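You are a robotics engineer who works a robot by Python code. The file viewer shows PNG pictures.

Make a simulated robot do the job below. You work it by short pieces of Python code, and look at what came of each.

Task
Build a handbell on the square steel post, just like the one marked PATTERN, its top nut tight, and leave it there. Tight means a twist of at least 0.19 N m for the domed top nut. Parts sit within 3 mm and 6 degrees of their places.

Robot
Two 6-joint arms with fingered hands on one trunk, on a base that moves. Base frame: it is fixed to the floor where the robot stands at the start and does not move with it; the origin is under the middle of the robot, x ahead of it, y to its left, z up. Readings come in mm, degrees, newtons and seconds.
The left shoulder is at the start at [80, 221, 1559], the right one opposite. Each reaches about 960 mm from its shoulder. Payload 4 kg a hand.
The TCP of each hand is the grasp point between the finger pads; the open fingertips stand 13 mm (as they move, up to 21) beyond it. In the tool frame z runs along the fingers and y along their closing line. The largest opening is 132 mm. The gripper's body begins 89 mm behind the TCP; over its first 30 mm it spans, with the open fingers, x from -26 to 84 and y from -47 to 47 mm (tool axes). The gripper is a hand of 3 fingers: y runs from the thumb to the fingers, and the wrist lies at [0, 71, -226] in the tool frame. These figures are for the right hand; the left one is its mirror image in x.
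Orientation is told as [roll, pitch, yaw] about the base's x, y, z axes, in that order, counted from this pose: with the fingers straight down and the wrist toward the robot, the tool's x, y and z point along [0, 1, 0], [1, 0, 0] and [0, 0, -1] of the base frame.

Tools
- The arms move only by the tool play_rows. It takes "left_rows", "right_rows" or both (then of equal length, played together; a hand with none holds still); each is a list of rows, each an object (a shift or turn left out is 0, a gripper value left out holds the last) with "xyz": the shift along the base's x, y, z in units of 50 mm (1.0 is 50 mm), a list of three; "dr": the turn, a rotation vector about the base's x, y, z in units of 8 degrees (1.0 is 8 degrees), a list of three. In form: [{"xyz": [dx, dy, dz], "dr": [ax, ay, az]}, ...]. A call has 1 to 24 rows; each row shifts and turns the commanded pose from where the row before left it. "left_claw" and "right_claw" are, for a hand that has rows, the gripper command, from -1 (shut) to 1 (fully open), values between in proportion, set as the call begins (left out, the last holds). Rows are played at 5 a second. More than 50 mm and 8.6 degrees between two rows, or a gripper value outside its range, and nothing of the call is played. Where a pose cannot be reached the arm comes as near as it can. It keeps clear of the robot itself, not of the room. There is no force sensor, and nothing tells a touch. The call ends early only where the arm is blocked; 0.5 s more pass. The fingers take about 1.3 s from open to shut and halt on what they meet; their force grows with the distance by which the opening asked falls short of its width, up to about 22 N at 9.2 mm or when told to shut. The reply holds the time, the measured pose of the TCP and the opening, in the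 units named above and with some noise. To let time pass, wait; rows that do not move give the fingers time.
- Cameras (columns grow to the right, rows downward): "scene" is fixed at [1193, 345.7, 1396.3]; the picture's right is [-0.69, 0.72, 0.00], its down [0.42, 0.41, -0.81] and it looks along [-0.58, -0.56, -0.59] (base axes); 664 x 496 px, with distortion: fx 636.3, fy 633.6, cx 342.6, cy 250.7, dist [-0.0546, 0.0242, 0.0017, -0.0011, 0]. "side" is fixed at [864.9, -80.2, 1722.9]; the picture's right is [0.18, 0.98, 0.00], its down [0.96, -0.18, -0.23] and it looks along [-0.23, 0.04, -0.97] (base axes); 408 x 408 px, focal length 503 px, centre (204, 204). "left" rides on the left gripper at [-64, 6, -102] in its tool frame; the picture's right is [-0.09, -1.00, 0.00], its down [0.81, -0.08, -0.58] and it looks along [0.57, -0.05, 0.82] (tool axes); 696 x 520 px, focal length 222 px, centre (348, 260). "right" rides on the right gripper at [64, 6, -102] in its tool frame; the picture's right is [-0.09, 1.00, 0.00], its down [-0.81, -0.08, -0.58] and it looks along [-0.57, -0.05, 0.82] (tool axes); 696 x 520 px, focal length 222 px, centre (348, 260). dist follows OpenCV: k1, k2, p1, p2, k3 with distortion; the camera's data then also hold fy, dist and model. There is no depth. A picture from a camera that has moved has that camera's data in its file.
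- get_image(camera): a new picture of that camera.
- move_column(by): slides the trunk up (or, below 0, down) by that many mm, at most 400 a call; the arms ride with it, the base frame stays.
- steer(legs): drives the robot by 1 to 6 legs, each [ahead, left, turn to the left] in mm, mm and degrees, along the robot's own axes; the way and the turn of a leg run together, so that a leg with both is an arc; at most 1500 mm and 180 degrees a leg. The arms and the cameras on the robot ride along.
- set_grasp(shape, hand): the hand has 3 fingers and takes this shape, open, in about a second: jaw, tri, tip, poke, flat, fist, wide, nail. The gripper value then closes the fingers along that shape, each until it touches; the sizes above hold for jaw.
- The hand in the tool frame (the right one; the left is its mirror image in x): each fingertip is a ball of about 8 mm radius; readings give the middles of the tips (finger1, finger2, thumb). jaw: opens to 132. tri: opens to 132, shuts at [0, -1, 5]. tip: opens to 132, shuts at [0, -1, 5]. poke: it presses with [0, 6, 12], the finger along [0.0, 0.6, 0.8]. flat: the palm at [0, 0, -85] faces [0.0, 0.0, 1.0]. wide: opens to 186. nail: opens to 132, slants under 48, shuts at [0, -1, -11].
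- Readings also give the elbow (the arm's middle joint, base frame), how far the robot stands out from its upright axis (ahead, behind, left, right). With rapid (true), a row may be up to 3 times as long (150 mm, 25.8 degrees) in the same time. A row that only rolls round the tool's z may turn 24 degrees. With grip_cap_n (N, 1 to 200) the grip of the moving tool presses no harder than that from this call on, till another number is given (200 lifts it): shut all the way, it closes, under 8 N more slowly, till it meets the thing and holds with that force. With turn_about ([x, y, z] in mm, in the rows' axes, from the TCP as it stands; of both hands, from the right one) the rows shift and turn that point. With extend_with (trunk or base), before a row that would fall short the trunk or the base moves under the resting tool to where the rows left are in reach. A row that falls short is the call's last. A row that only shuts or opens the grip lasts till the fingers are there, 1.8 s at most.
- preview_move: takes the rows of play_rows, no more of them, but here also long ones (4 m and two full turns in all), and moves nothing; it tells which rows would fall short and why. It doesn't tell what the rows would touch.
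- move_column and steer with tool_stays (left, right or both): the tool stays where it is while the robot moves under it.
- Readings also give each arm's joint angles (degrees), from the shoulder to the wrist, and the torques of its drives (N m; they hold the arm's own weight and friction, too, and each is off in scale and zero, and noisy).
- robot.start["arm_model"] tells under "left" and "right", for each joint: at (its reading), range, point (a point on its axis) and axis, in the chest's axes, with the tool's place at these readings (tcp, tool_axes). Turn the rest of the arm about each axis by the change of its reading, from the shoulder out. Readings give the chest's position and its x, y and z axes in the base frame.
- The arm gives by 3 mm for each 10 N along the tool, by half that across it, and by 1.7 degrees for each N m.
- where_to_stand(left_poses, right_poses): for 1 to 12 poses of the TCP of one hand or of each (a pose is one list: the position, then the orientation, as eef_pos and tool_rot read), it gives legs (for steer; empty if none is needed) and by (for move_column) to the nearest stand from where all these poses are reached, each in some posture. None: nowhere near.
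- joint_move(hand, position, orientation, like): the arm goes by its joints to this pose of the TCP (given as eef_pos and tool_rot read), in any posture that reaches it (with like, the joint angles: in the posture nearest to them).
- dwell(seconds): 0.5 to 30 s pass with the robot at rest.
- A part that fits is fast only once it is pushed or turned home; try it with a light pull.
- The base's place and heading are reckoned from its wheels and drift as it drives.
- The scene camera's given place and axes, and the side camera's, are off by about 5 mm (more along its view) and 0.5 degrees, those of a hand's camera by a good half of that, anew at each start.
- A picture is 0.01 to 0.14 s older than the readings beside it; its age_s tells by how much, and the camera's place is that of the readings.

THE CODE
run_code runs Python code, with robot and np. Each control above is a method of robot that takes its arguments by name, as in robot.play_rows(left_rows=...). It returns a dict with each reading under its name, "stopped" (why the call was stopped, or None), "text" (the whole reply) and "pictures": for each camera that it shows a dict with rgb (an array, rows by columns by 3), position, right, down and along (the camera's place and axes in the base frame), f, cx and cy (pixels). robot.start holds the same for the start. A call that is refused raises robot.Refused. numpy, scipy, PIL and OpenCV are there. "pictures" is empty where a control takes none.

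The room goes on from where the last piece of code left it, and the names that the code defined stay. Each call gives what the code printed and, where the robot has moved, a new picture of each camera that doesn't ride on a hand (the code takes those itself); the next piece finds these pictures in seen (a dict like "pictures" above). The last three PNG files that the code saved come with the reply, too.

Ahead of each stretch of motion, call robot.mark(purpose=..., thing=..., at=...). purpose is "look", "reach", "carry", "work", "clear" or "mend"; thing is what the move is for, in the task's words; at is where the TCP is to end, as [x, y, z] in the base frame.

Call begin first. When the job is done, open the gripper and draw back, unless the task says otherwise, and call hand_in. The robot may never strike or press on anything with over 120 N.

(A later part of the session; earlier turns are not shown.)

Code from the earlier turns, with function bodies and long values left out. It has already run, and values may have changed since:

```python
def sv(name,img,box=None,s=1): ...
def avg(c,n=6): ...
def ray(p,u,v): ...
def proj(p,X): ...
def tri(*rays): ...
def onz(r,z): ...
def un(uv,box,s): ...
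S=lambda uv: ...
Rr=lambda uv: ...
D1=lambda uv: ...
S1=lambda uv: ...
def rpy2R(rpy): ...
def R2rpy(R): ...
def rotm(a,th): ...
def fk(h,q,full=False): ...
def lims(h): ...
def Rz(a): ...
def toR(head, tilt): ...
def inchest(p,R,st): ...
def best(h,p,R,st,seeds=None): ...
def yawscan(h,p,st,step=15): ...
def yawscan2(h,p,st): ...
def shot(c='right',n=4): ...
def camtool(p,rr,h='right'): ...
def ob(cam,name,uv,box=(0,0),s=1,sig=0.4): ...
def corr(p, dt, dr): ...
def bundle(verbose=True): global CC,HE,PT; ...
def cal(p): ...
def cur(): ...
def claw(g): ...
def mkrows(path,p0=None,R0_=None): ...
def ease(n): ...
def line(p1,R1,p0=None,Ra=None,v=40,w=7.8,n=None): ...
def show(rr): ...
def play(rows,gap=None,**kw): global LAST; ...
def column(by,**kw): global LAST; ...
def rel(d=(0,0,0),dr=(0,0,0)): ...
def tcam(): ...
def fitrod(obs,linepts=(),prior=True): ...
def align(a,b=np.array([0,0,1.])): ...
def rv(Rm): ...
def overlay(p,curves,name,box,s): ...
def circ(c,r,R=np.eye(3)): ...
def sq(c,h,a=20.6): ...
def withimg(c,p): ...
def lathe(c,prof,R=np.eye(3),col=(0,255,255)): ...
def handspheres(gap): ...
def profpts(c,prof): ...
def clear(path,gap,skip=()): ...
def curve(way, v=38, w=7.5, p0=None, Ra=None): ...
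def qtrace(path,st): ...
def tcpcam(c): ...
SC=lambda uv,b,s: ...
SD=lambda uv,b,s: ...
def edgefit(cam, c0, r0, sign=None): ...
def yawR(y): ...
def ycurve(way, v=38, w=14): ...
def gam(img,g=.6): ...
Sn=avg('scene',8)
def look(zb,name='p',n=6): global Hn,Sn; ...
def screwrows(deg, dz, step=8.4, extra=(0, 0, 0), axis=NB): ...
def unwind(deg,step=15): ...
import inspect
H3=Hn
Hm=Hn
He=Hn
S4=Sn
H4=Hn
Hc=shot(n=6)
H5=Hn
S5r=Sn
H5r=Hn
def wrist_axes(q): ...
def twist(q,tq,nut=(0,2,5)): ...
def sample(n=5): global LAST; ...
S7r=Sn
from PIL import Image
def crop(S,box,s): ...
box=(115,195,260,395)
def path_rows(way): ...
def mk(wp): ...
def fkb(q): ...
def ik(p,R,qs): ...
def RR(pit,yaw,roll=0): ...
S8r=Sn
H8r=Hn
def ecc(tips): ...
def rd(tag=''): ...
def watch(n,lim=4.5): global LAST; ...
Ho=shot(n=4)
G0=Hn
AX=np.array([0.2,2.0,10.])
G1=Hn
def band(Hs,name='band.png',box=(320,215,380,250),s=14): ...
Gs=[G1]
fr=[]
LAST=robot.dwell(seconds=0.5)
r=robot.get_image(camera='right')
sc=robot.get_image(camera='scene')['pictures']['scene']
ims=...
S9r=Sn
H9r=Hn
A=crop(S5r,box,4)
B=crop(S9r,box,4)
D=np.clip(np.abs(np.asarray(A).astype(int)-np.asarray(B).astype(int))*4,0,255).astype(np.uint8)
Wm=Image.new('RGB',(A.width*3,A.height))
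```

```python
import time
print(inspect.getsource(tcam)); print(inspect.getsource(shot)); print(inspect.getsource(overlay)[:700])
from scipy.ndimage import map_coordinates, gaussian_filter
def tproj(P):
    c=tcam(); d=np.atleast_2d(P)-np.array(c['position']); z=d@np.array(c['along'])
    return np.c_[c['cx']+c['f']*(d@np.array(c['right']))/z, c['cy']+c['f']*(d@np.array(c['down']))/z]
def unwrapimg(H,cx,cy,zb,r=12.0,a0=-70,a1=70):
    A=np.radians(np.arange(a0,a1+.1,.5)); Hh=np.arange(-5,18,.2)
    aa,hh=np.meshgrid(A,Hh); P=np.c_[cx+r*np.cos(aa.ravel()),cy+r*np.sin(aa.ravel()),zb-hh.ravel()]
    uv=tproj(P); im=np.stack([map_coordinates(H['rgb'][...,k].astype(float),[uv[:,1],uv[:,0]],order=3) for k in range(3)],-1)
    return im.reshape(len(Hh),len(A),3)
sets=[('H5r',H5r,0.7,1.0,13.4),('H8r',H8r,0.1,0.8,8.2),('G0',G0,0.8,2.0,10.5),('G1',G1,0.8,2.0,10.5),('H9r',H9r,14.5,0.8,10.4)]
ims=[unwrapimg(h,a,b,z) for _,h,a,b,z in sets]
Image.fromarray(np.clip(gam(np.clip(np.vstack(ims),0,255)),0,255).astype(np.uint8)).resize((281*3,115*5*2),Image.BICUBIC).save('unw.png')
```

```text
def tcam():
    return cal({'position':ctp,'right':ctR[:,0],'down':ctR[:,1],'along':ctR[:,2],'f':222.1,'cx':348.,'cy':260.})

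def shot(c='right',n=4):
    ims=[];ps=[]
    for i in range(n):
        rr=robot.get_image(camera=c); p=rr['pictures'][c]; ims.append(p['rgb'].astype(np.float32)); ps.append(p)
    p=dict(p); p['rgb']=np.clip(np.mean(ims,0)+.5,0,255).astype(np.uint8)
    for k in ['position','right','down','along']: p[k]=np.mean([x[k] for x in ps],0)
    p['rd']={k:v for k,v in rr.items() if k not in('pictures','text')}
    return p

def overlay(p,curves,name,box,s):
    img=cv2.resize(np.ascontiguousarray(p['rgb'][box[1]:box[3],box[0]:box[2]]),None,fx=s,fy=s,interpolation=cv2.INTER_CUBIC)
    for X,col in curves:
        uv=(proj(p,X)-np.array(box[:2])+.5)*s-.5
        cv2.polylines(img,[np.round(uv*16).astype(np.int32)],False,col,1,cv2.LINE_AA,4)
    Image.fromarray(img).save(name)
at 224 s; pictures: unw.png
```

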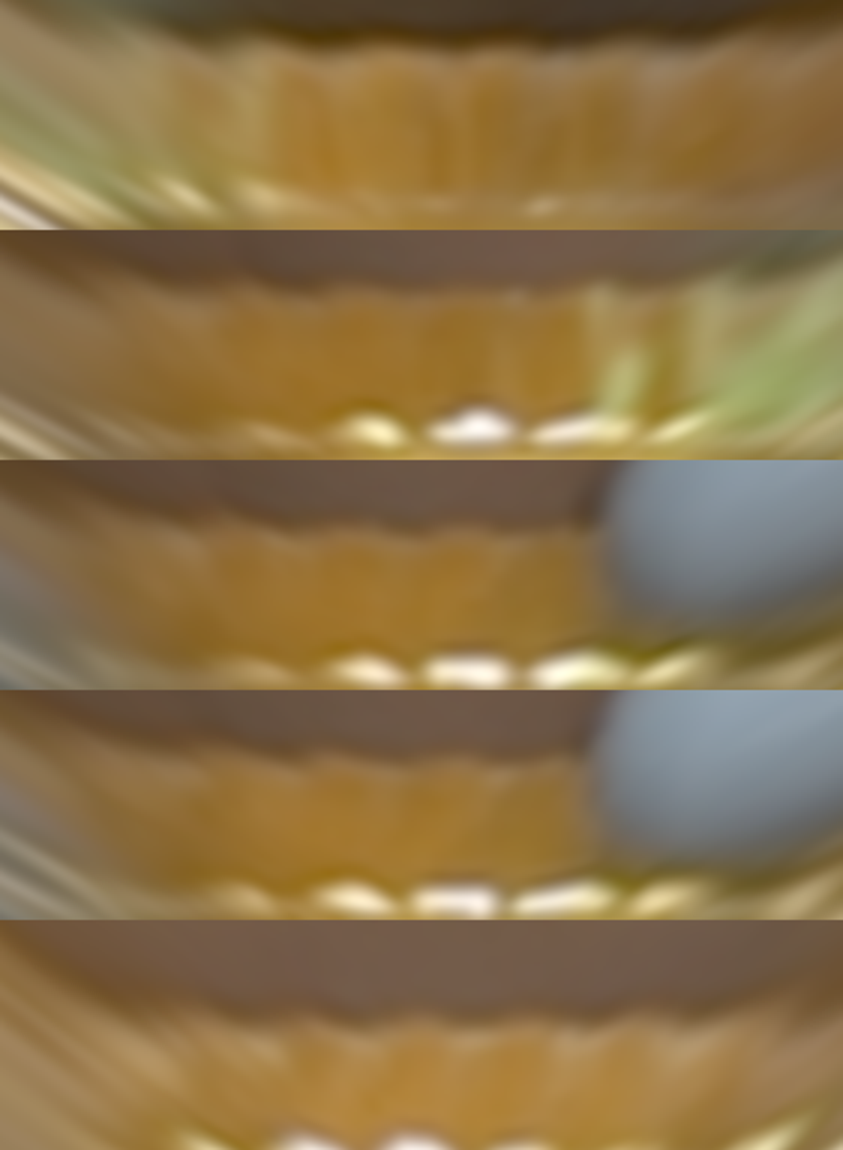

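```python
def knurl(H,cx,cy,zb,a0=-55,a1=55,r=12.2,verbose=False):
    im=H['rgb'][...,0].astype(float)-0.3*H['rgb'][...,2]
    A=np.radians(np.arange(a0,a1+.1,1.0)); rr=np.arange(-2.5,3.01,.05)
    for it in range(6):
        E=[]
        for a in A:
            P=np.c_[cx+(r+rr)*np.cos(a),cy+(r+rr)*np.sin(a),np.full(len(rr),zb)]
            uv=tproj(P); v=map_coordinates(im,[uv[:,1],uv[:,0]],order=3)
            g=-np.gradient(gaussian_filter(v,4)); k=np.argmax(g[5:-5])+5
            w=np.clip(g-0.5*g[k],0,None); w[np.abs(np.arange(len(g))-k)>18]=0
            E.append((w*rr).sum()/w.sum())
        E=np.array(E); X=np.c_[np.cos(A),np.sin(A),np.cos(20*A),np.sin(20*A)]
        w=np.ones(len(A))
        for j in range(3):
            c=np.linalg.lstsq(X*w[:,None],E*w,rcond=None)[0]; res=E-X@c; w=1/np.sqrt(1+(res/0.15)**2)
        cx+=c[0]; cy+=c[1]
    ph=np.degrees(np.arctan2(c[3],c[2]))/20
    return dict(cx=round(cx,2),cy=round(cy,2),amp=round(np.hypot(c[2],c[3]),3),ph=round(ph%18,2),res=round(res.std(),2))
def nutangle(H,yaw,cx,cy,zb,**kw):
    k=knurl(H,cx,cy,zb,**kw); k['cw']=round((k['ph']-yaw)%18,1); return k   # clockwise angle of the nut, mod 18
for nm,h,yaw,a,b,z,kw in [('H4',H4,-158.7,1.4,-0.5,13.8,{}),('H5',H5,2.9,14.5,3,16,{}),('H5r',H5r,3.4,0.7,1.0,13.4,{}),('H8r',H8r,169.8,0.1,0.8,8.2,{}),('Ho',Ho,169.8,0.8,1,10.7,{}),('G0',G0,169.8,0.8,2.0,10.5,dict(a1=20)),('G1',G1,161.9,0.8,2.0,10.5,dict(a1=20)),('Gs1',Gs[1],134.9,8,2.0,14,dict(a1=30)),('H9r',H9r,134.8,13,0.8,10.4,{})]:
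    print(nm,nutangle(h,yaw,a,b,z,**kw))
```

```text
H4 {'cx': np.float64(1.23), 'cy': np.float64(-0.61), 'amp': np.float64(0.146), 'ph': np.float64(12.28), 'res': np.float64(0.14), 'cw': np.float64(9.0)}
code113:11: RuntimeWarning: invalid value encountered in scalar divide
  E.append((w*rr).sum()/w.sum())
Traceback (most recent call last):
  File "code113", line 22, in <module>
    print(nm,nutangle(h,yaw,a,b,z,**kw))
             ~~~~~~~~^^^^^^^^^^^^^^^^^^
  File "code113", line 20, in nutangle
    k=knurl(H,cx,cy,zb,**kw); k['cw']=round((k['ph']-yaw)%18,1); return k   # clockwise angle of the nut, mod 18
  File "code113", line 15, in knurl
    c=np.linalg.lstsq(X*w[:,None],E*w,rcond=None)[0]; res=E-X@c; w=1/np.sqrt(1+(res/0.15)**2)
      ~~~~~~~~~~~~~~~^^^^^^^^^^^^^^^^^^^^^^^^^^^^
numpy.linalg.LinAlgError: SVD did not converge in Linear Least Squares
at 224 s; pictures: none, as the robot has not moved
```

```python
def coarse(H,cx,cy,zb,a0=-55,a1=55,r=12.2,span=5):
    im=gaussian_filter(H['rgb'][...,0].astype(float)-0.3*H['rgb'][...,2],.6); A=np.radians(np.arange(a0,a1+.1,3.0)); best=None
    for dx in np.arange(-span,span+.1,.4):
        for dy in np.arange(-2.4,2.5,.6):
            v=[]
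            for q in (-.7,.7):
                uv=tproj(np.c_[cx+dx+(r+q)*np.cos(A),cy+dy+(r+q)*np.sin(A),np.full(len(A),zb)]); v.append(map_coordinates(im,[uv[:,1],uv[:,0]],order=1))
            s=np.mean(np.clip((v[0]-v[1])/(v[1]+10),-.3,.5))
            if best is None or s>best[0]: best=(s,cx+dx,cy+dy)
    return best[1:]
def nutangle(H,yaw,cx,cy,zb,**kw):
    cx,cy=coarse(H,cx,cy,zb,**kw)
    k=knurl(H,cx,cy,zb,**kw); k['cw']=round((k['ph']-yaw)%18,1); return {a:float(b) for a,b in k.items()}
for nm,h,yaw,a,b,z,kw in [('H3',H3,-158.9,2.5,3,12,dict(a1=25)),('Hm',Hm,3.0,1,1,11.3,dict(a1=15)),('He',He,-158.6,1,1,12,dict(a1=15)),('H4',H4,-158.7,1.4,-0.5,13.8,{}),('Hc5',Hc,171.3,1,3,11.8,dict(a1=25)),('H5',H5,2.9,13,3,16,{}),('H5r',H5r,3.4,0.7,1.0,13.4,{}),('H8r',H8r,169.8,0.1,0.8,8.2,{}),('Ho',Ho,169.8,0.8,1,10.7,{}),('G0',G0,169.8,0.8,2.0,10.5,dict(a1=20)),('G1',G1,161.9,0.8,2.0,10.5,dict(a1=20)),('Gs1',Gs[1],134.9,8,2.0,14,dict(a1=30)),('H9r',H9r,134.8,13,0.8,10.4,{})]:
    try: print(nm,nutangle(h,yaw,a,b,z,**kw))
    except Exception as e: print(nm,'failed',e)
```

```text
H3 {'cx': 2.31, 'cy': 3.16, 'amp': 0.152, 'ph': 7.02, 'res': 0.09, 'cw': 3.9}
Hm {'cx': 0.36, 'cy': 0.92, 'amp': 0.154, 'ph': 12.18, 'res': 0.05, 'cw': 9.2}
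He {'cx': 0.16, 'cy': 0.7, 'amp': 0.187, 'ph': 12.5, 'res': 0.11, 'cw': 9.1}
H4 {'cx': 1.23, 'cy': -0.61, 'amp': 0.146, 'ph': 12.28, 'res': 0.14, 'cw': 9.0}
Hc5 {'cx': 0.22, 'cy': 3.36, 'amp': 0.164, 'ph': 0.72, 'res': 0.08, 'cw': 9.4}
H5 {'cx': 11.2, 'cy': 5.74, 'amp': 0.147, 'ph': 6.91, 'res': 0.09, 'cw': 4.0}
H5r {'cx': 0.56, 'cy': 0.94, 'amp': 0.131, 'ph': 13.1, 'res': 0.1, 'cw': 9.7}
H8r {'cx': -0.61, 'cy': 0.78, 'amp': 0.122, 'ph': 8.06, 'res': 0.11, 'cw': 0.3}
Ho {'cx': -0.6, 'cy': 0.79, 'amp': 0.109, 'ph': 8.12, 'res': 0.14, 'cw': 0.3}
G0 {'cx': -0.41, 'cy': 1.55, 'amp': 0.148, 'ph': 7.56, 'res': 0.07, 'cw': 17.8}
G1 {'cx': -0.41, 'cy': 1.5, 'amp': 0.158, 'ph': 5.99, 'res': 0.06, 'cw': 6.1}
Gs1 {'cx': 6.48, 'cy': 2.76, 'amp': 0.072, 'ph': 14.99, 'res': 0.08, 'cw': 6.1}
H9r {'cx': 12.37, 'cy': 0.47, 'amp': 0.149, 'ph': 17.67, 'res': 0.11, 'cw': 8.9}
at 224 s; pictures: none, as the robot has not moved
```

```python
robot.mark(purpose='reach',thing='domed top nut',at=[877.3,-244,983.2])
play([rel((-4.6,-4.3,0)),rel((-4.6,-4.3,0))],gap=44)
look(972.6,n=8); Ha=Hn
ka=nutangle(Ha,LAST['right_tool_rot'][2],0,1,LAST['right_eef_pos'][2]-972.7); print(ka)
B0=sample(5)
```

```text
t 225.1 stopped None pos [876.5, -242.1, 983.8] rot [0.2, 0.0, 134.8] gap 42.1 tips [[12.3, 29.0, 4.8], [-12.7, 28.8, 5.5], [0.7, -30.6, 3.7]]
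   q [7.6, 17.9, 0.0, 73.6, -35.1, -71.0, -116.8] tq [3.52, 14.62, -0.68, 12.02, -0.7, 0.0, -0.12] chest [195.7, -117.4, 1585.4]
{'cx': 0.67, 'cy': -0.79, 'amp': 0.128, 'ph': 17.93, 'res': 0.12, 'cw': 9.1}
pose [ 876.28 -242.32  983.82    0.2     0.    134.8 ] tips [[12.3, 29.0, 4.8], [-12.0, 29.5, 5.6], [0.6, -31.1, 3.4]]
 tq [ 3.17 15.78 -0.89 10.78 -0.74  0.08 -0.08] sd [0.35 0.28 0.18 0.29 0.02 0.07 0.04] twist 0.034 +- 0.022 F [ 1.2 -2.8 -0.8]
at 228 s; pictures: scene, side, p1.png, p2.png
```

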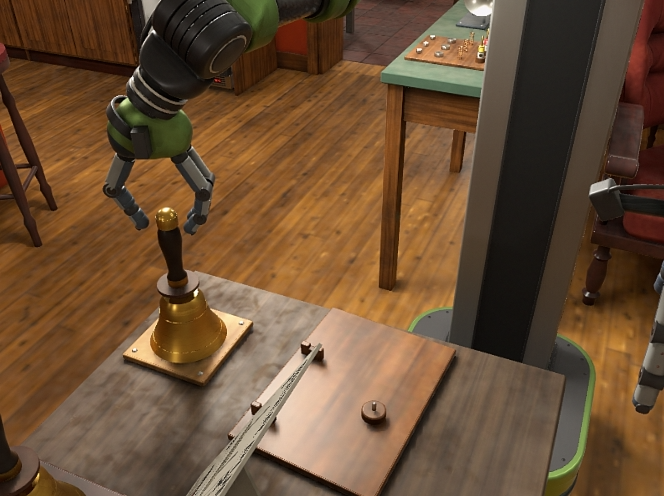

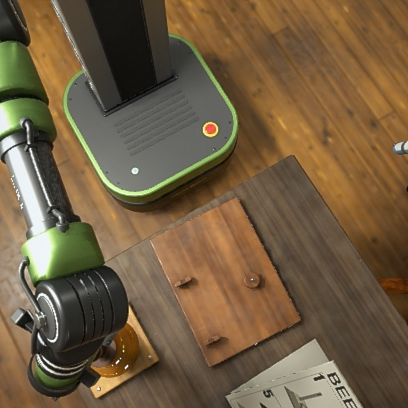

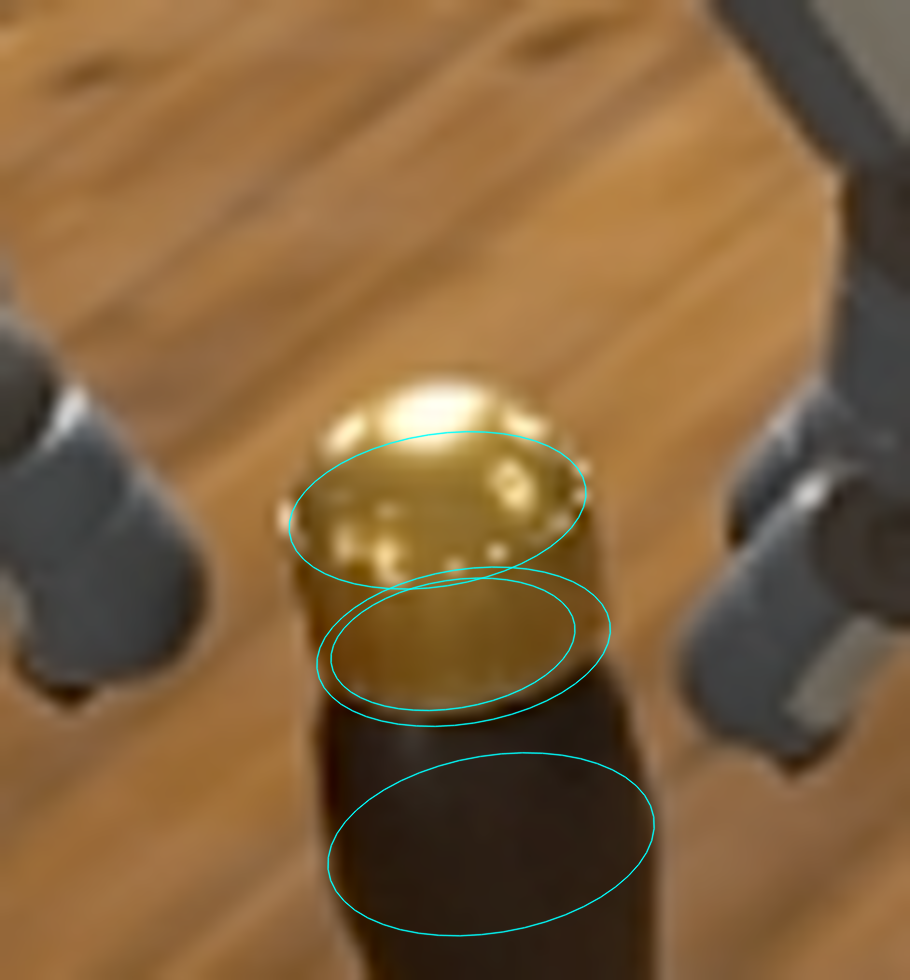

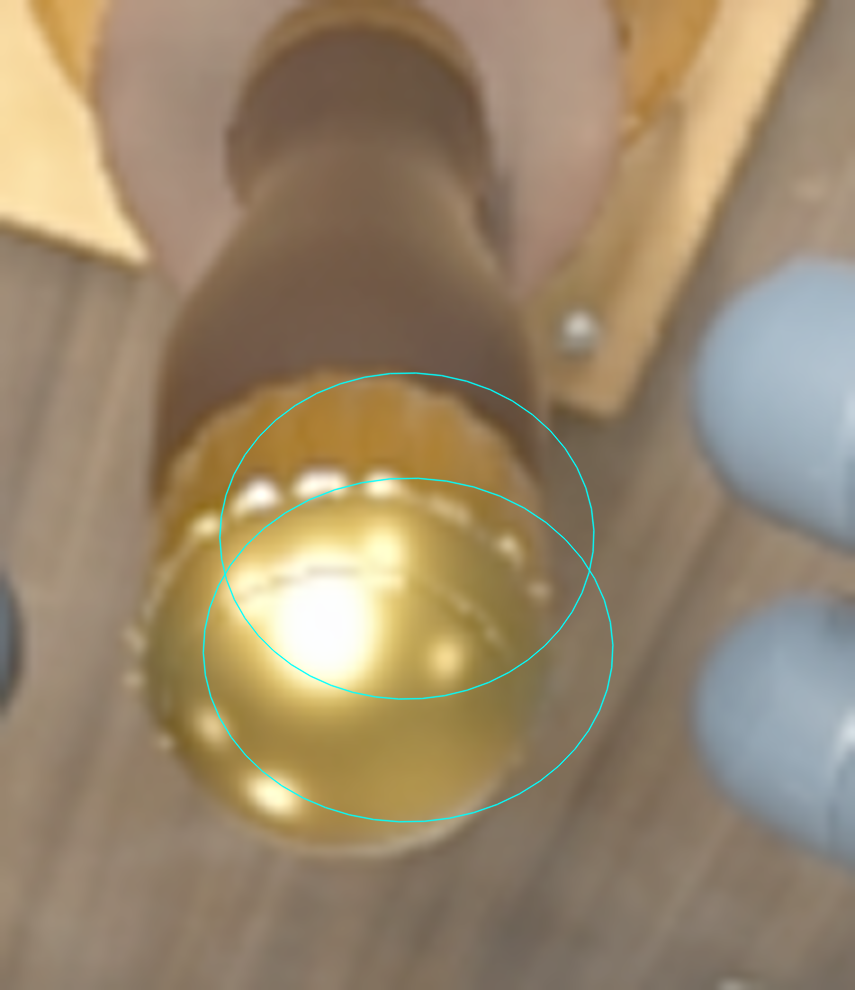

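```python
class Bad(Exception): pass
LOG=[]
def chk(tag,z0):
    t,F,e=rd(tag); LOG.append((tag,LAST['time'],LAST['right_tool_rot'][2],t,F,e,LAST['right_eef_pos'][2]))
    if e[2]<16.7 or abs(e[0])>2.6 or LAST['right_eef_pos'][2]>z0+2.2: raise Bad()
    return t
def dw(tag,z0):
    global LAST
    LAST=robot.dwell(seconds=0.5); return chk(tag,z0)
def qplay(rows,gap=None,**kw):
    global LAST
    if gap is not None: kw['right_claw']=claw(gap)
    LAST=robot.play_rows(right_rows=rows,**kw); return LAST
robot.mark(purpose='work',thing='domed top nut',at=[877.3,-244,983.2])
play([rel((1.0,-1.85,-0.5))])
z0=LAST['right_eef_pos'][2]; Hs=[]
try:
    qplay([rel()],gap=0,grip_cap_n=10); chk('10N',z0); dw(' ',z0)
    qplay([rel()],grip_cap_n=16); chk('16N',z0); dw(' ',z0)
    qplay([rel()],grip_cap_n=22); chk('22N',z0); dw(' ',z0)
    for k in range(4):
        qplay(screwrows(-4,0,step=4.1,axis=AX)); a=chk('turn%d'%k,z0)
        Hs.append((shot(n=1),LAST['right_tool_rot'][2]))
        b=dw(' ',z0)
        if (a+b)/2>0.36:
            dw(' ',z0); dw(' ',z0); break
except Bad:
    print('let go')
play([rel()],gap=44); rd('open')
look(972.6,n=8); Hb=Hn
for h,y in Hs:
    try: print(y,nutangle(h,y,0,1.5,10.5,a1=20))
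    except Exception as e: print('fit failed')
print('end',nutangle(Hb,LAST['right_tool_rot'][2],0,1,LAST['right_eef_pos'][2]-972.7))
```

```text
t 228.2 stopped None pos [878.7, -244.2, 981.6] rot [0.2, 0.0, 134.8] gap 42.8 tips [[12.3, 29.0, 4.8], [-12.0, 29.5, 5.6], [0.6, -31.1, 3.4]]
   q [7.7, 18.1, 0.0, 73.1, -35.1, -70.7, -116.8] tq [3.02, 16.63, -0.27, 10.82, -0.68, 0.06, 0.0] chest [195.8, -117.6, 1585.4]
10N t 229.8 pos [877.5, -243.2, 987.4] yaw 135.1 tips [[11.9, 14.2, 6.0], [-11.6, 15.4, 7.2], [-0.2, -16.5, 5.6]] nut [-0.5  1.4 17.9] tw 0.20 F [ 0.8 -2.5 -0.7] tq [3.3, 10.66, -1.28, 6.4, -0.61, 0.06, 0.1]
let go
t 230.9 stopped None pos [877.3, -245.5, 983.6] rot [0.1, -0.4, 134.9] gap 44.0 tips [[12.1, 29.7, 5.2], [-12.8, 29.4, 4.4], [-0.8, -30.5, 4.1]]
   q [8.0, 18.1, 0.0, 73.2, -34.6, -70.7, -117.2] tq [3.07, 16.84, -0.95, 10.13, -0.87, 0.15, 0.04] chest [194.1, -117.7, 1586.2]
open t 230.9 pos [877.3, -245.5, 983.6] yaw 134.9 tips [[12.1, 29.7, 5.2], [-12.8, 29.4, 4.4], [-0.8, -30.5, 4.1]] nut [-0.   0.8 31.3] tw 0.16 F [ 1.1 -3.6 -1.1] tq [3.07, 16.84, -0.95, 10.13, -0.87, 0.15, 0.04]
end {'cx': -1.64, 'cy': 1.5, 'amp': 0.171, 'ph': 16.39, 'res': 0.14, 'cw': 7.5}
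at 231 s; pictures: scene, side, p1.png, p2.png
```

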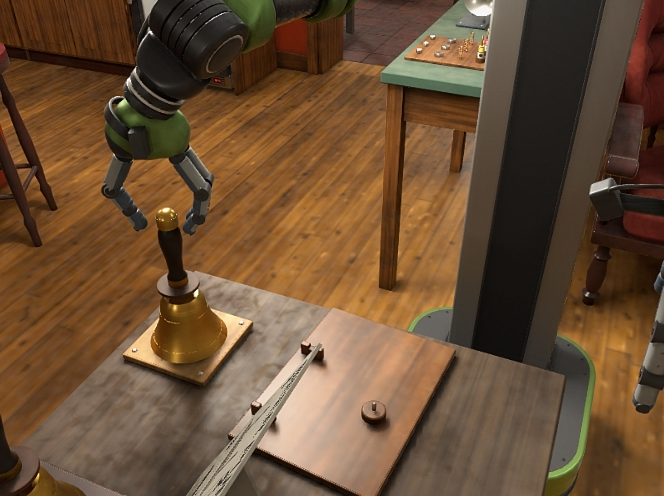

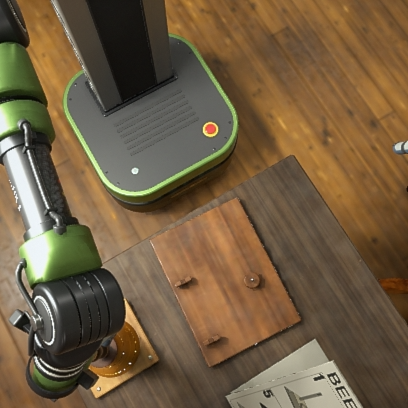

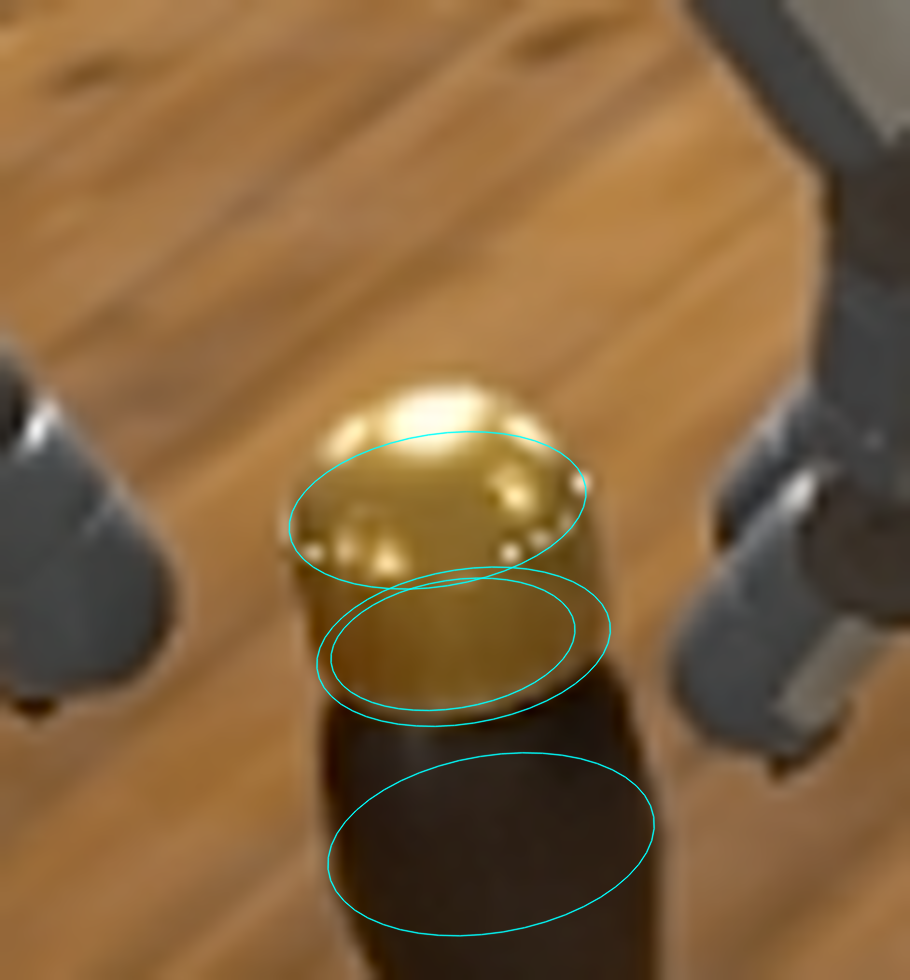

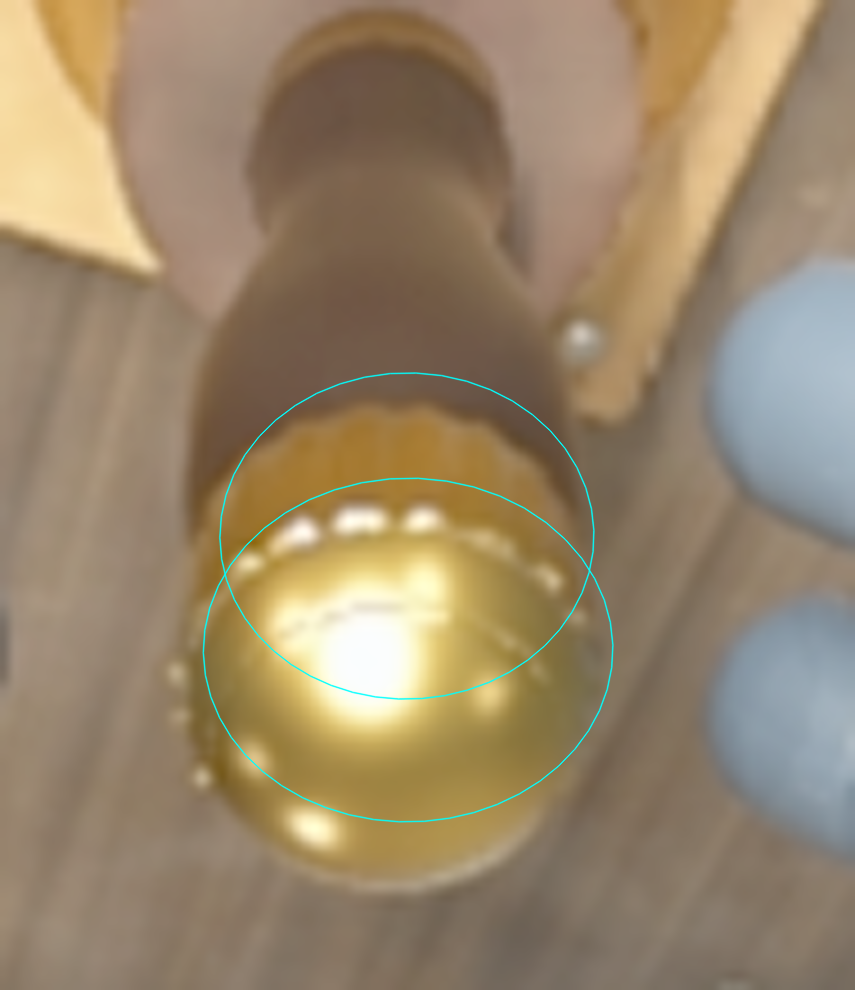

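```python
def ok():
    e=ecc(LAST['right_fingertips']); return e[2]>=16.7 and abs(e[0])<=2.6
play([rel((0.5,0.5,1.5))])
z0=LAST['right_eef_pos'][2]; j40=LAST['right_joint torques'][3]; Hs=[]
qplay([rel()],gap=0,grip_cap_n=10); rd('10N')
up=float(np.clip((10.7-LAST['right_joint torques'][3])/0.4*0.2,0,2.5)) if LAST['right_joint torques'][3]<8.7 else 0.
print('up',up)
qplay(screwrows(-10,-up,step=5.1,axis=AX),grip_cap_n=22); rd('turn 10')
Hs.append((shot(n=1),LAST['right_tool_rot'][2]))
for k in range(3):
    if not ok(): break
    qplay(screwrows(-4,0,step=4.1,axis=AX)); rd('turn +4')
    Hs.append((shot(n=1),LAST['right_tool_rot'][2]))
    if not ok(): break
    LAST=robot.dwell(seconds=0.5); rd(' rest')
play([rel()],gap=44); rd('open')
look(972.6,n=8); Hb=Hn
for h,y in Hs:
    try: print(y,nutangle(h,y,1,1.5,12.5,a1=20))
    except Exception as e: print('fit failed')
print('end',nutangle(Hb,LAST['right_tool_rot'][2],0,1,LAST['right_eef_pos'][2]-972.7))
band([h for h,_ in Hs],box=(305,205,400,285),s=6)
```

```text
t 231.3 stopped None pos [879.4, -245.9, 983.0] rot [0.1, -0.4, 134.9] gap 44.0 tips [[12.1, 29.7, 5.2], [-12.8, 29.4, 4.4], [-0.8, -30.5, 4.1]]
   q [8.0, 18.2, 0.0, 73.2, -34.6, -70.8, -117.3] tq [3.66, 15.32, -1.4, 10.93, -0.58, -0.14, -0.19] chest [195.9, -117.5, 1585.4]
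10N t 232.9 pos [880.0, -244.8, 986.6] yaw 135.0 tips [[12.0, 18.0, 5.8], [-12.1, 13.7, 5.0], [-0.4, -12.2, 5.6]] nut [ 2.   4.5 16.8] tw -0.12 F [-0.4  4.5  1.3] tq [1.61, 10.33, -0.86, 5.87, 0.98, -0.4, -0.07]
up 2.4149999999999996
turn 10 t 234.0 pos [878.6, -250.6, 989.5] yaw 125.5 tips [[11.4, -0.2, -1.2], [-12.2, -6.2, -2.8], [0.2, 0.4, -1.9]] nut [  4.6 -22.8  23.6] tw -0.28 F [-2.5 13.4  4. ] tq [-3.5, 10.94, -1.02, 5.9, 3.3, -0.49, -0.01]
t 236.2 stopped None pos [888.5, -264.7, 994.6] rot [-0.1, 0.7, 125.0] gap 40.2 tips [[11.3, 21.8, 2.7], [-11.2, 15.6, 0.6], [0.3, -30.9, 4.5]]
   q [8.4, 20.4, 0.0, 71.8, -38.3, -76.5, -109.5] tq [-23.91, 0.94, -1.51, -1.63, 15.7, -1.63, 1.19] chest [197.5, -129.5, 1584.7]
open t 236.2 pos [888.5, -264.7, 994.6] yaw 125.0 tips [[11.3, 21.8, 2.7], [-11.2, 15.6, 0.6], [0.3, -30.9, 4.5]] nut [ 6.5 -4.7 26.9] tw -0.42 F [-16.3  61.7  18.4] tq [-23.91, 0.94, -1.51, -1.63, 15.7, -1.63, 1.19]
125.5 {'cx': 0.91, 'cy': 5.66, 'amp': 0.406, 'ph': 9.05, 'res': 1.03, 'cw': 9.5}
end {'cx': 2.54, 'cy': -4.35, 'amp': 0.252, 'ph': 8.11, 'res': 0.99, 'cw': 9.1}
at 236 s; pictures: scene, side, p1.png, p2.png, band.png
```

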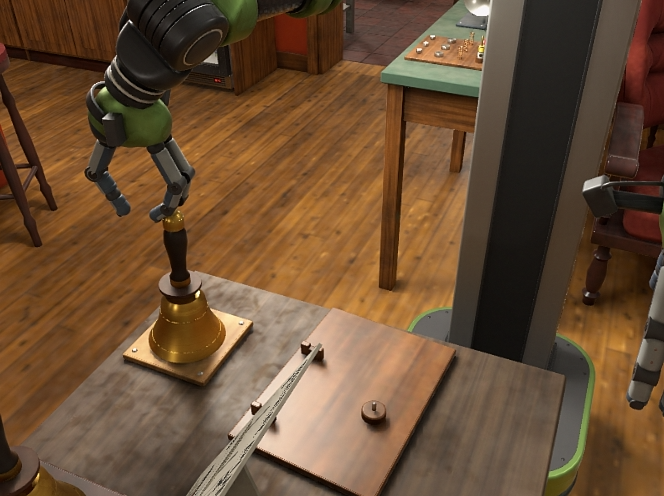

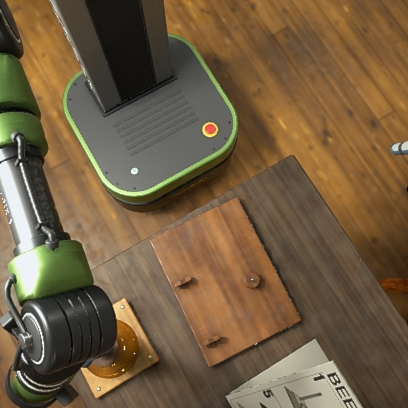

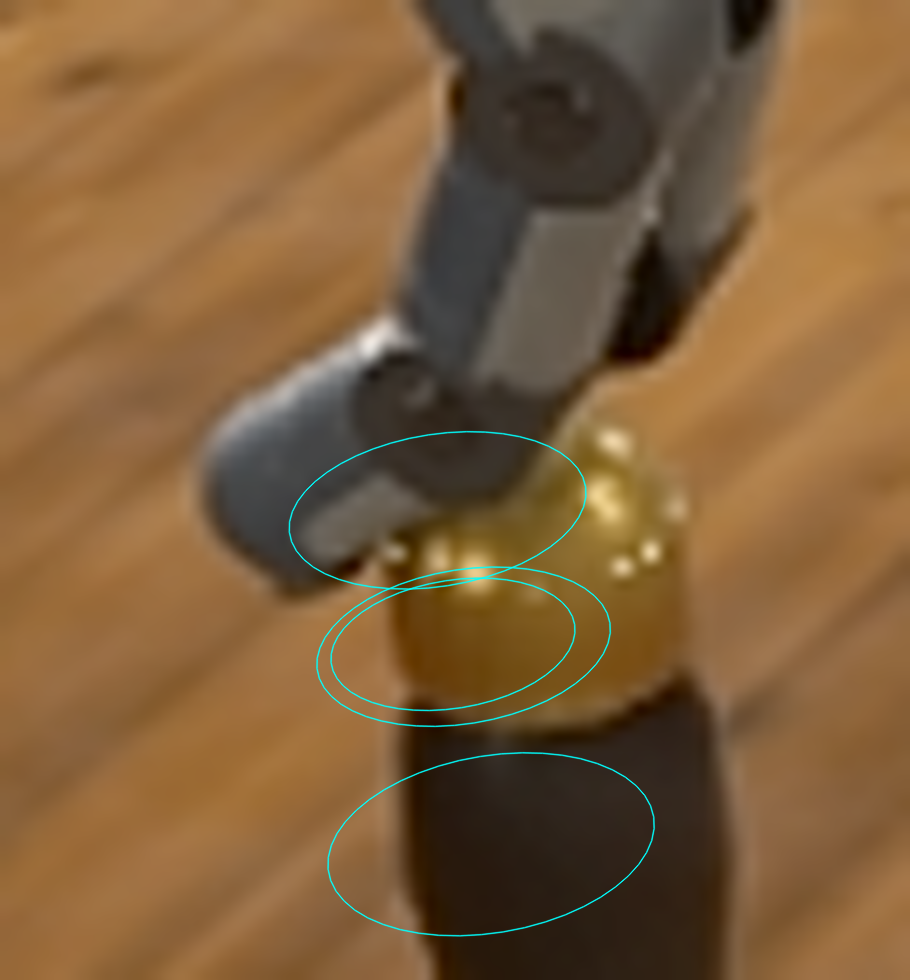

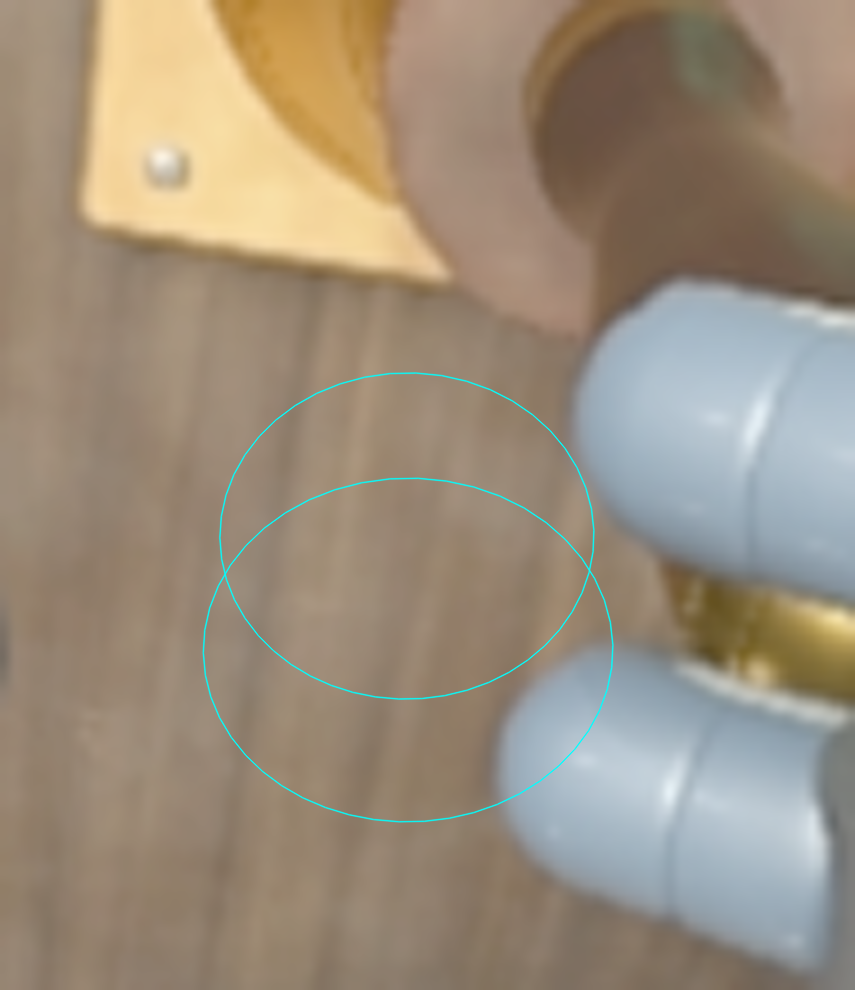

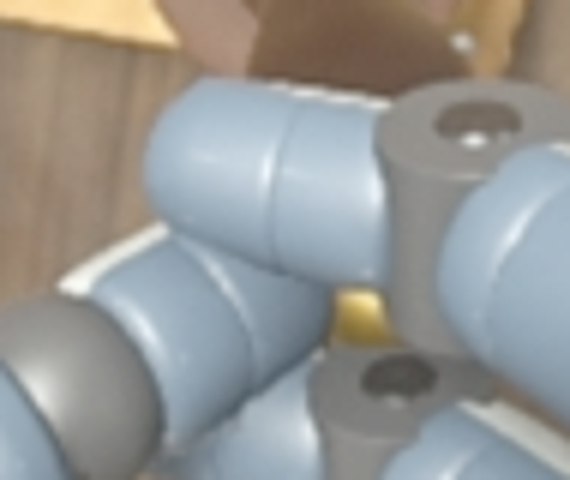

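```python
robot.mark(purpose='mend',thing='domed top nut',at=[890,-265,1022])
play([rel((6,-11,6)),rel((6,-10,9)),rel((0,0,11)),rel((0,0,9))],gap=14); rd('free')
look(972.6,n=10); S10r=Sn; H10r=Hn
A=crop(S5r,box,4);B=crop(S10r,box,4)
D=np.clip(np.abs(np.asarray(A).astype(int)-np.asarray(B).astype(int))*4,0,255).astype(np.uint8)
Wm=Image.new('RGB',(A.width*3,A.height)); Wm.paste(A,(0,0));Wm.paste(B,(A.width,0));Wm.paste(Image.fromarray(D),(2*A.width,0));Wm.save('cmp.png')
```

```text
t 237.6 stopped None pos [890.1, -265.2, 1021.3] rot [0.0, -0.3, 125.1] gap 13.4 tips [[11.7, 14.3, 5.7], [-11.1, 14.8, 5.1], [-0.2, -16.2, 3.5]]
   q [9.9, 21.0, 0.0, 75.5, -36.1, -79.4, -113.5] tq [3.48, 16.8, -0.86, 10.25, -0.78, 0.0, -0.07] chest [194.9, -118.0, 1585.7]
free t 237.6 pos [890.1, -265.2, 1021.3] yaw 125.1 tips [[11.7, 14.3, 5.7], [-11.1, 14.8, 5.1], [-0.2, -16.2, 3.5]] nut [ 0.   1.3 17.5] tw 0.06 F [ 1.3 -2.9 -0.8] tq [3.48, 16.8, -0.86, 10.25, -0.78, 0.0, -0.07]
at 238 s; pictures: scene, side, p1.png, p2.png, cmp.png
```

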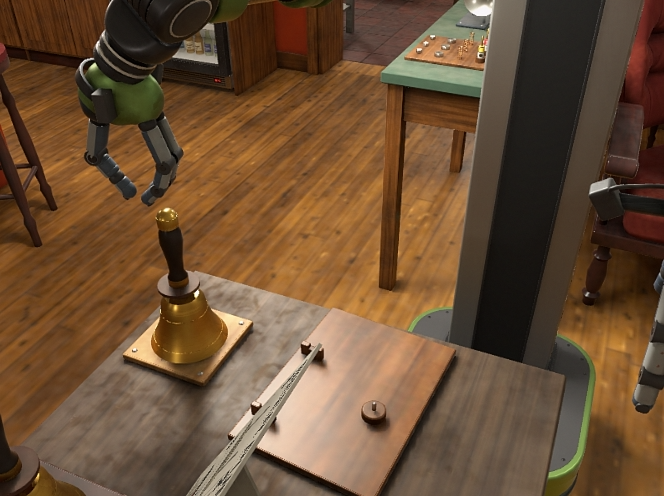

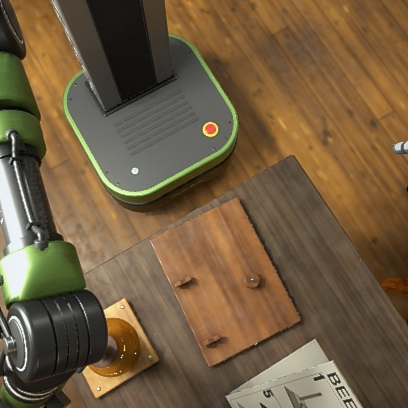

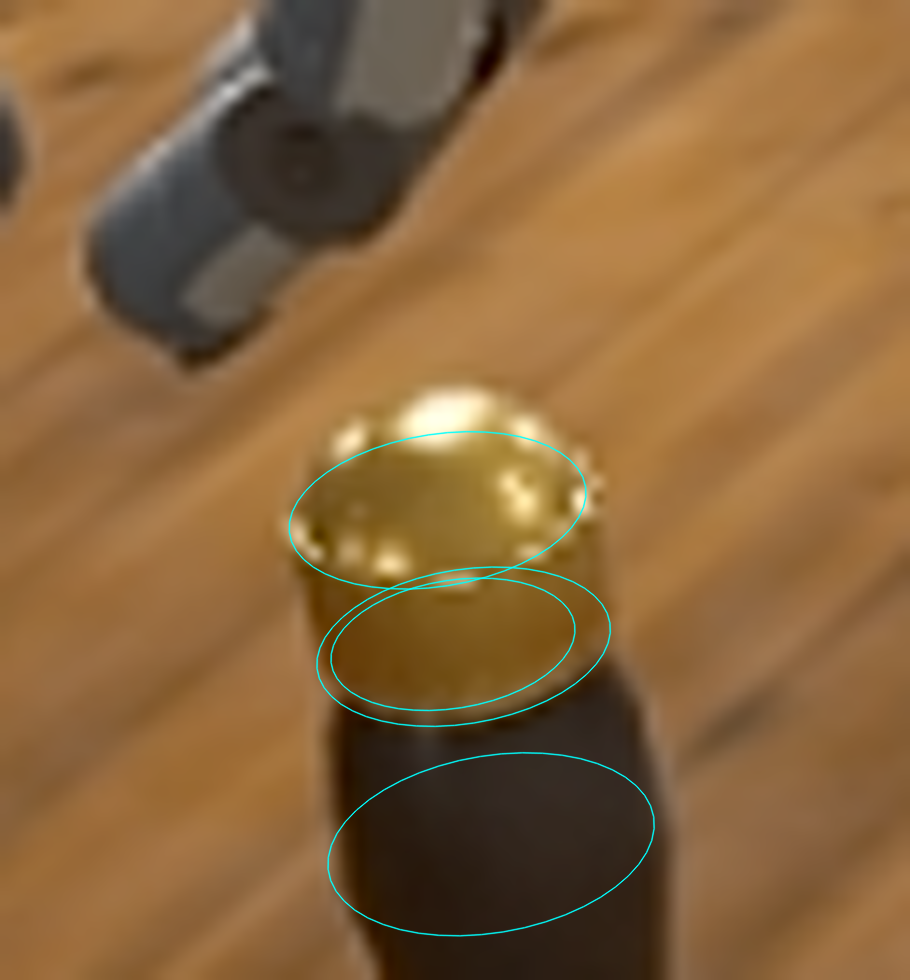

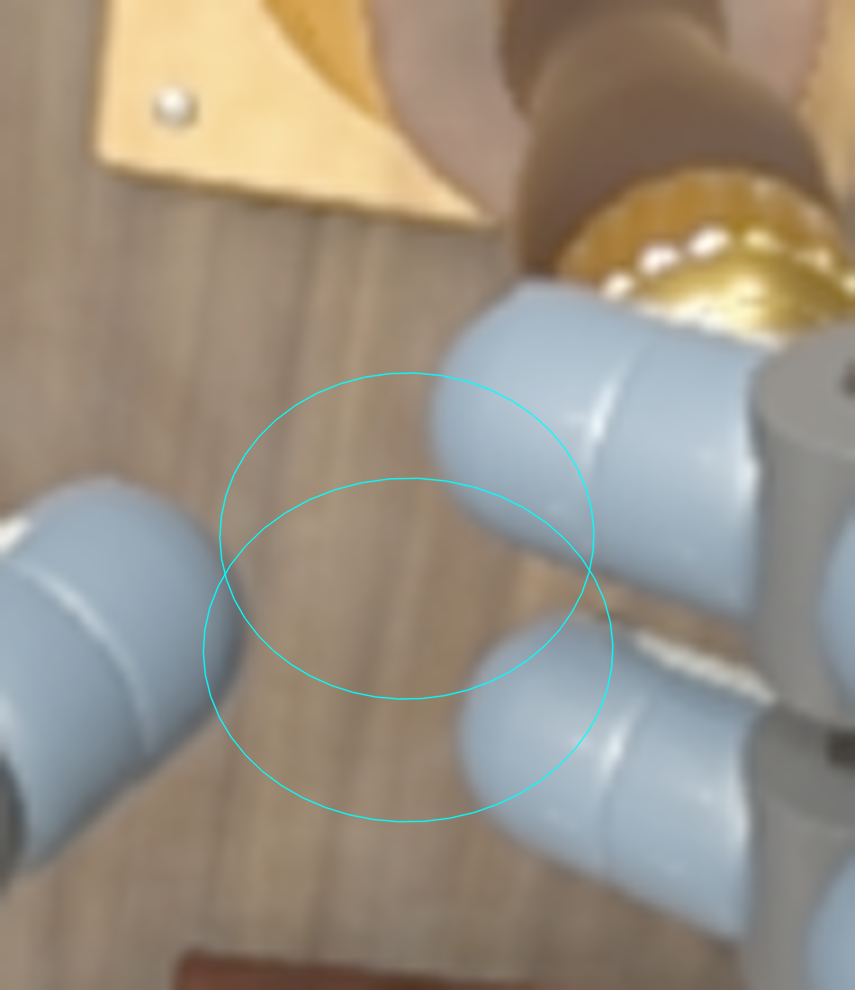

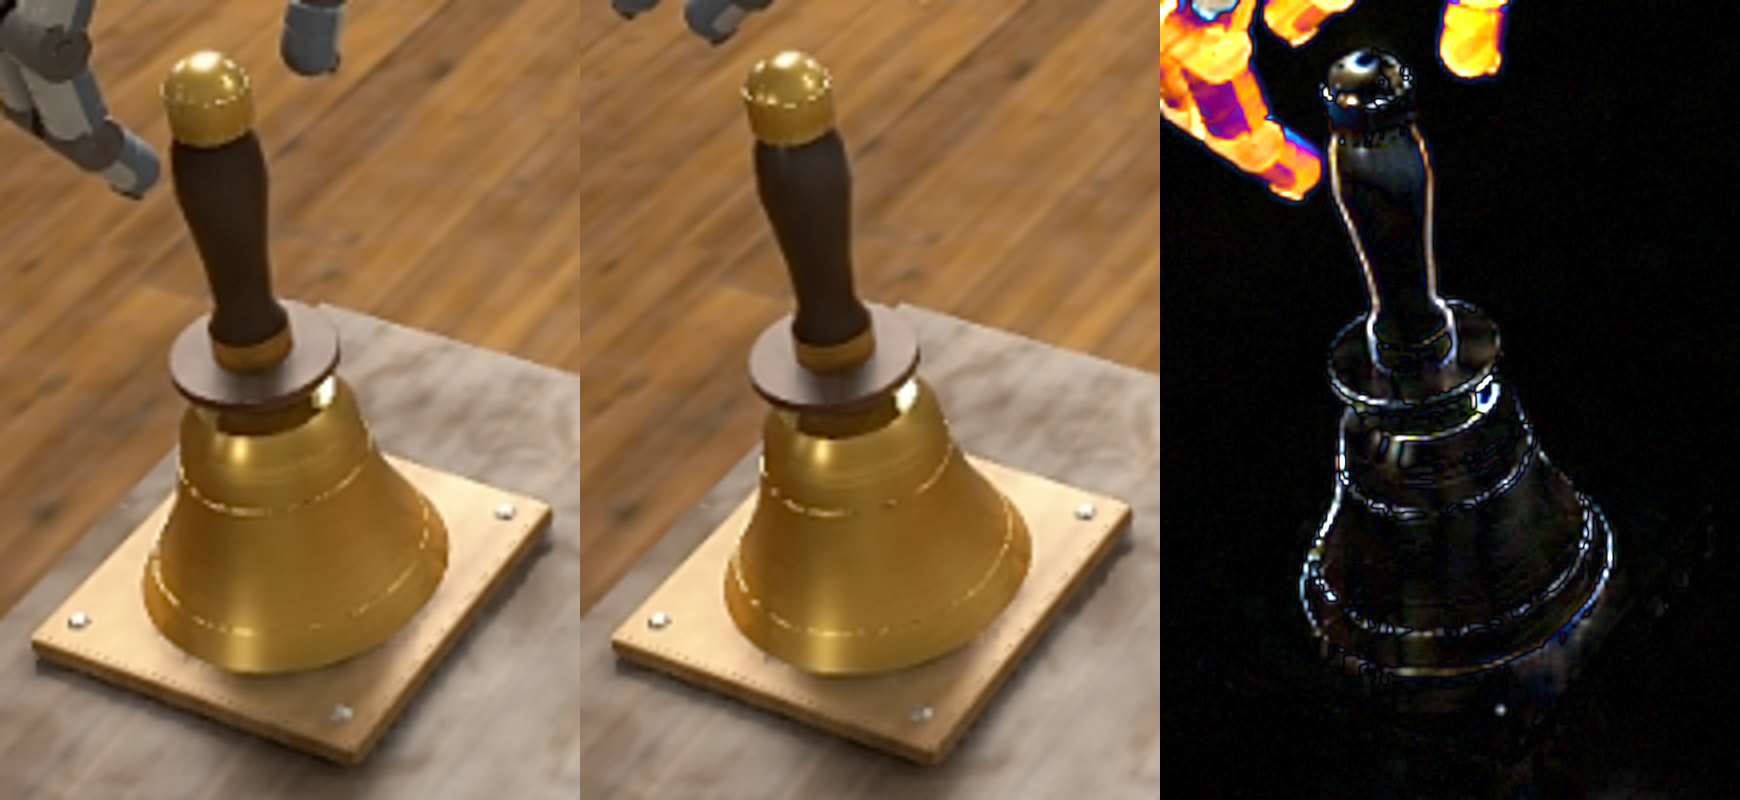

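```python
def hp(S,box,s,g=8,sig=2.5):
    a=np.log(S['rgb'].astype(float).mean(2)+10); a=gaussian_filter(a,.6); h=a-gaussian_filter(a,sig)
    h=h[box[1]:box[3],box[0]:box[2]]
    return Image.fromarray(np.clip(128+h*255*g,0,255).astype(np.uint8)).resize(((box[2]-box[0])*s,(box[3]-box[1])*s),Image.BICUBIC)
bx=(145,262,232,368)
L=[S4,S5r,S7r,S8r,S9r,S10r]
Wm=Image.new('L',(87*6*3,106*6*2))
for i,S in enumerate(L): Wm.paste(hp(S,bx,6),((i%3)*87*6,(i//3)*106*6))
Wm.save('hp1.png')
bx=(300,110,400,230)
L=[H8r,G0,G1,H9r,Ha,Hb]
Wm=Image.new('L',(500*3,600*2))
for i,S in enumerate(L): Wm.paste(hp(S,bx,5),((i%3)*500,(i//3)*600))
Wm.save('hp2.png')
```

```text
at 238 s; pictures: hp1.png, hp2.png
```

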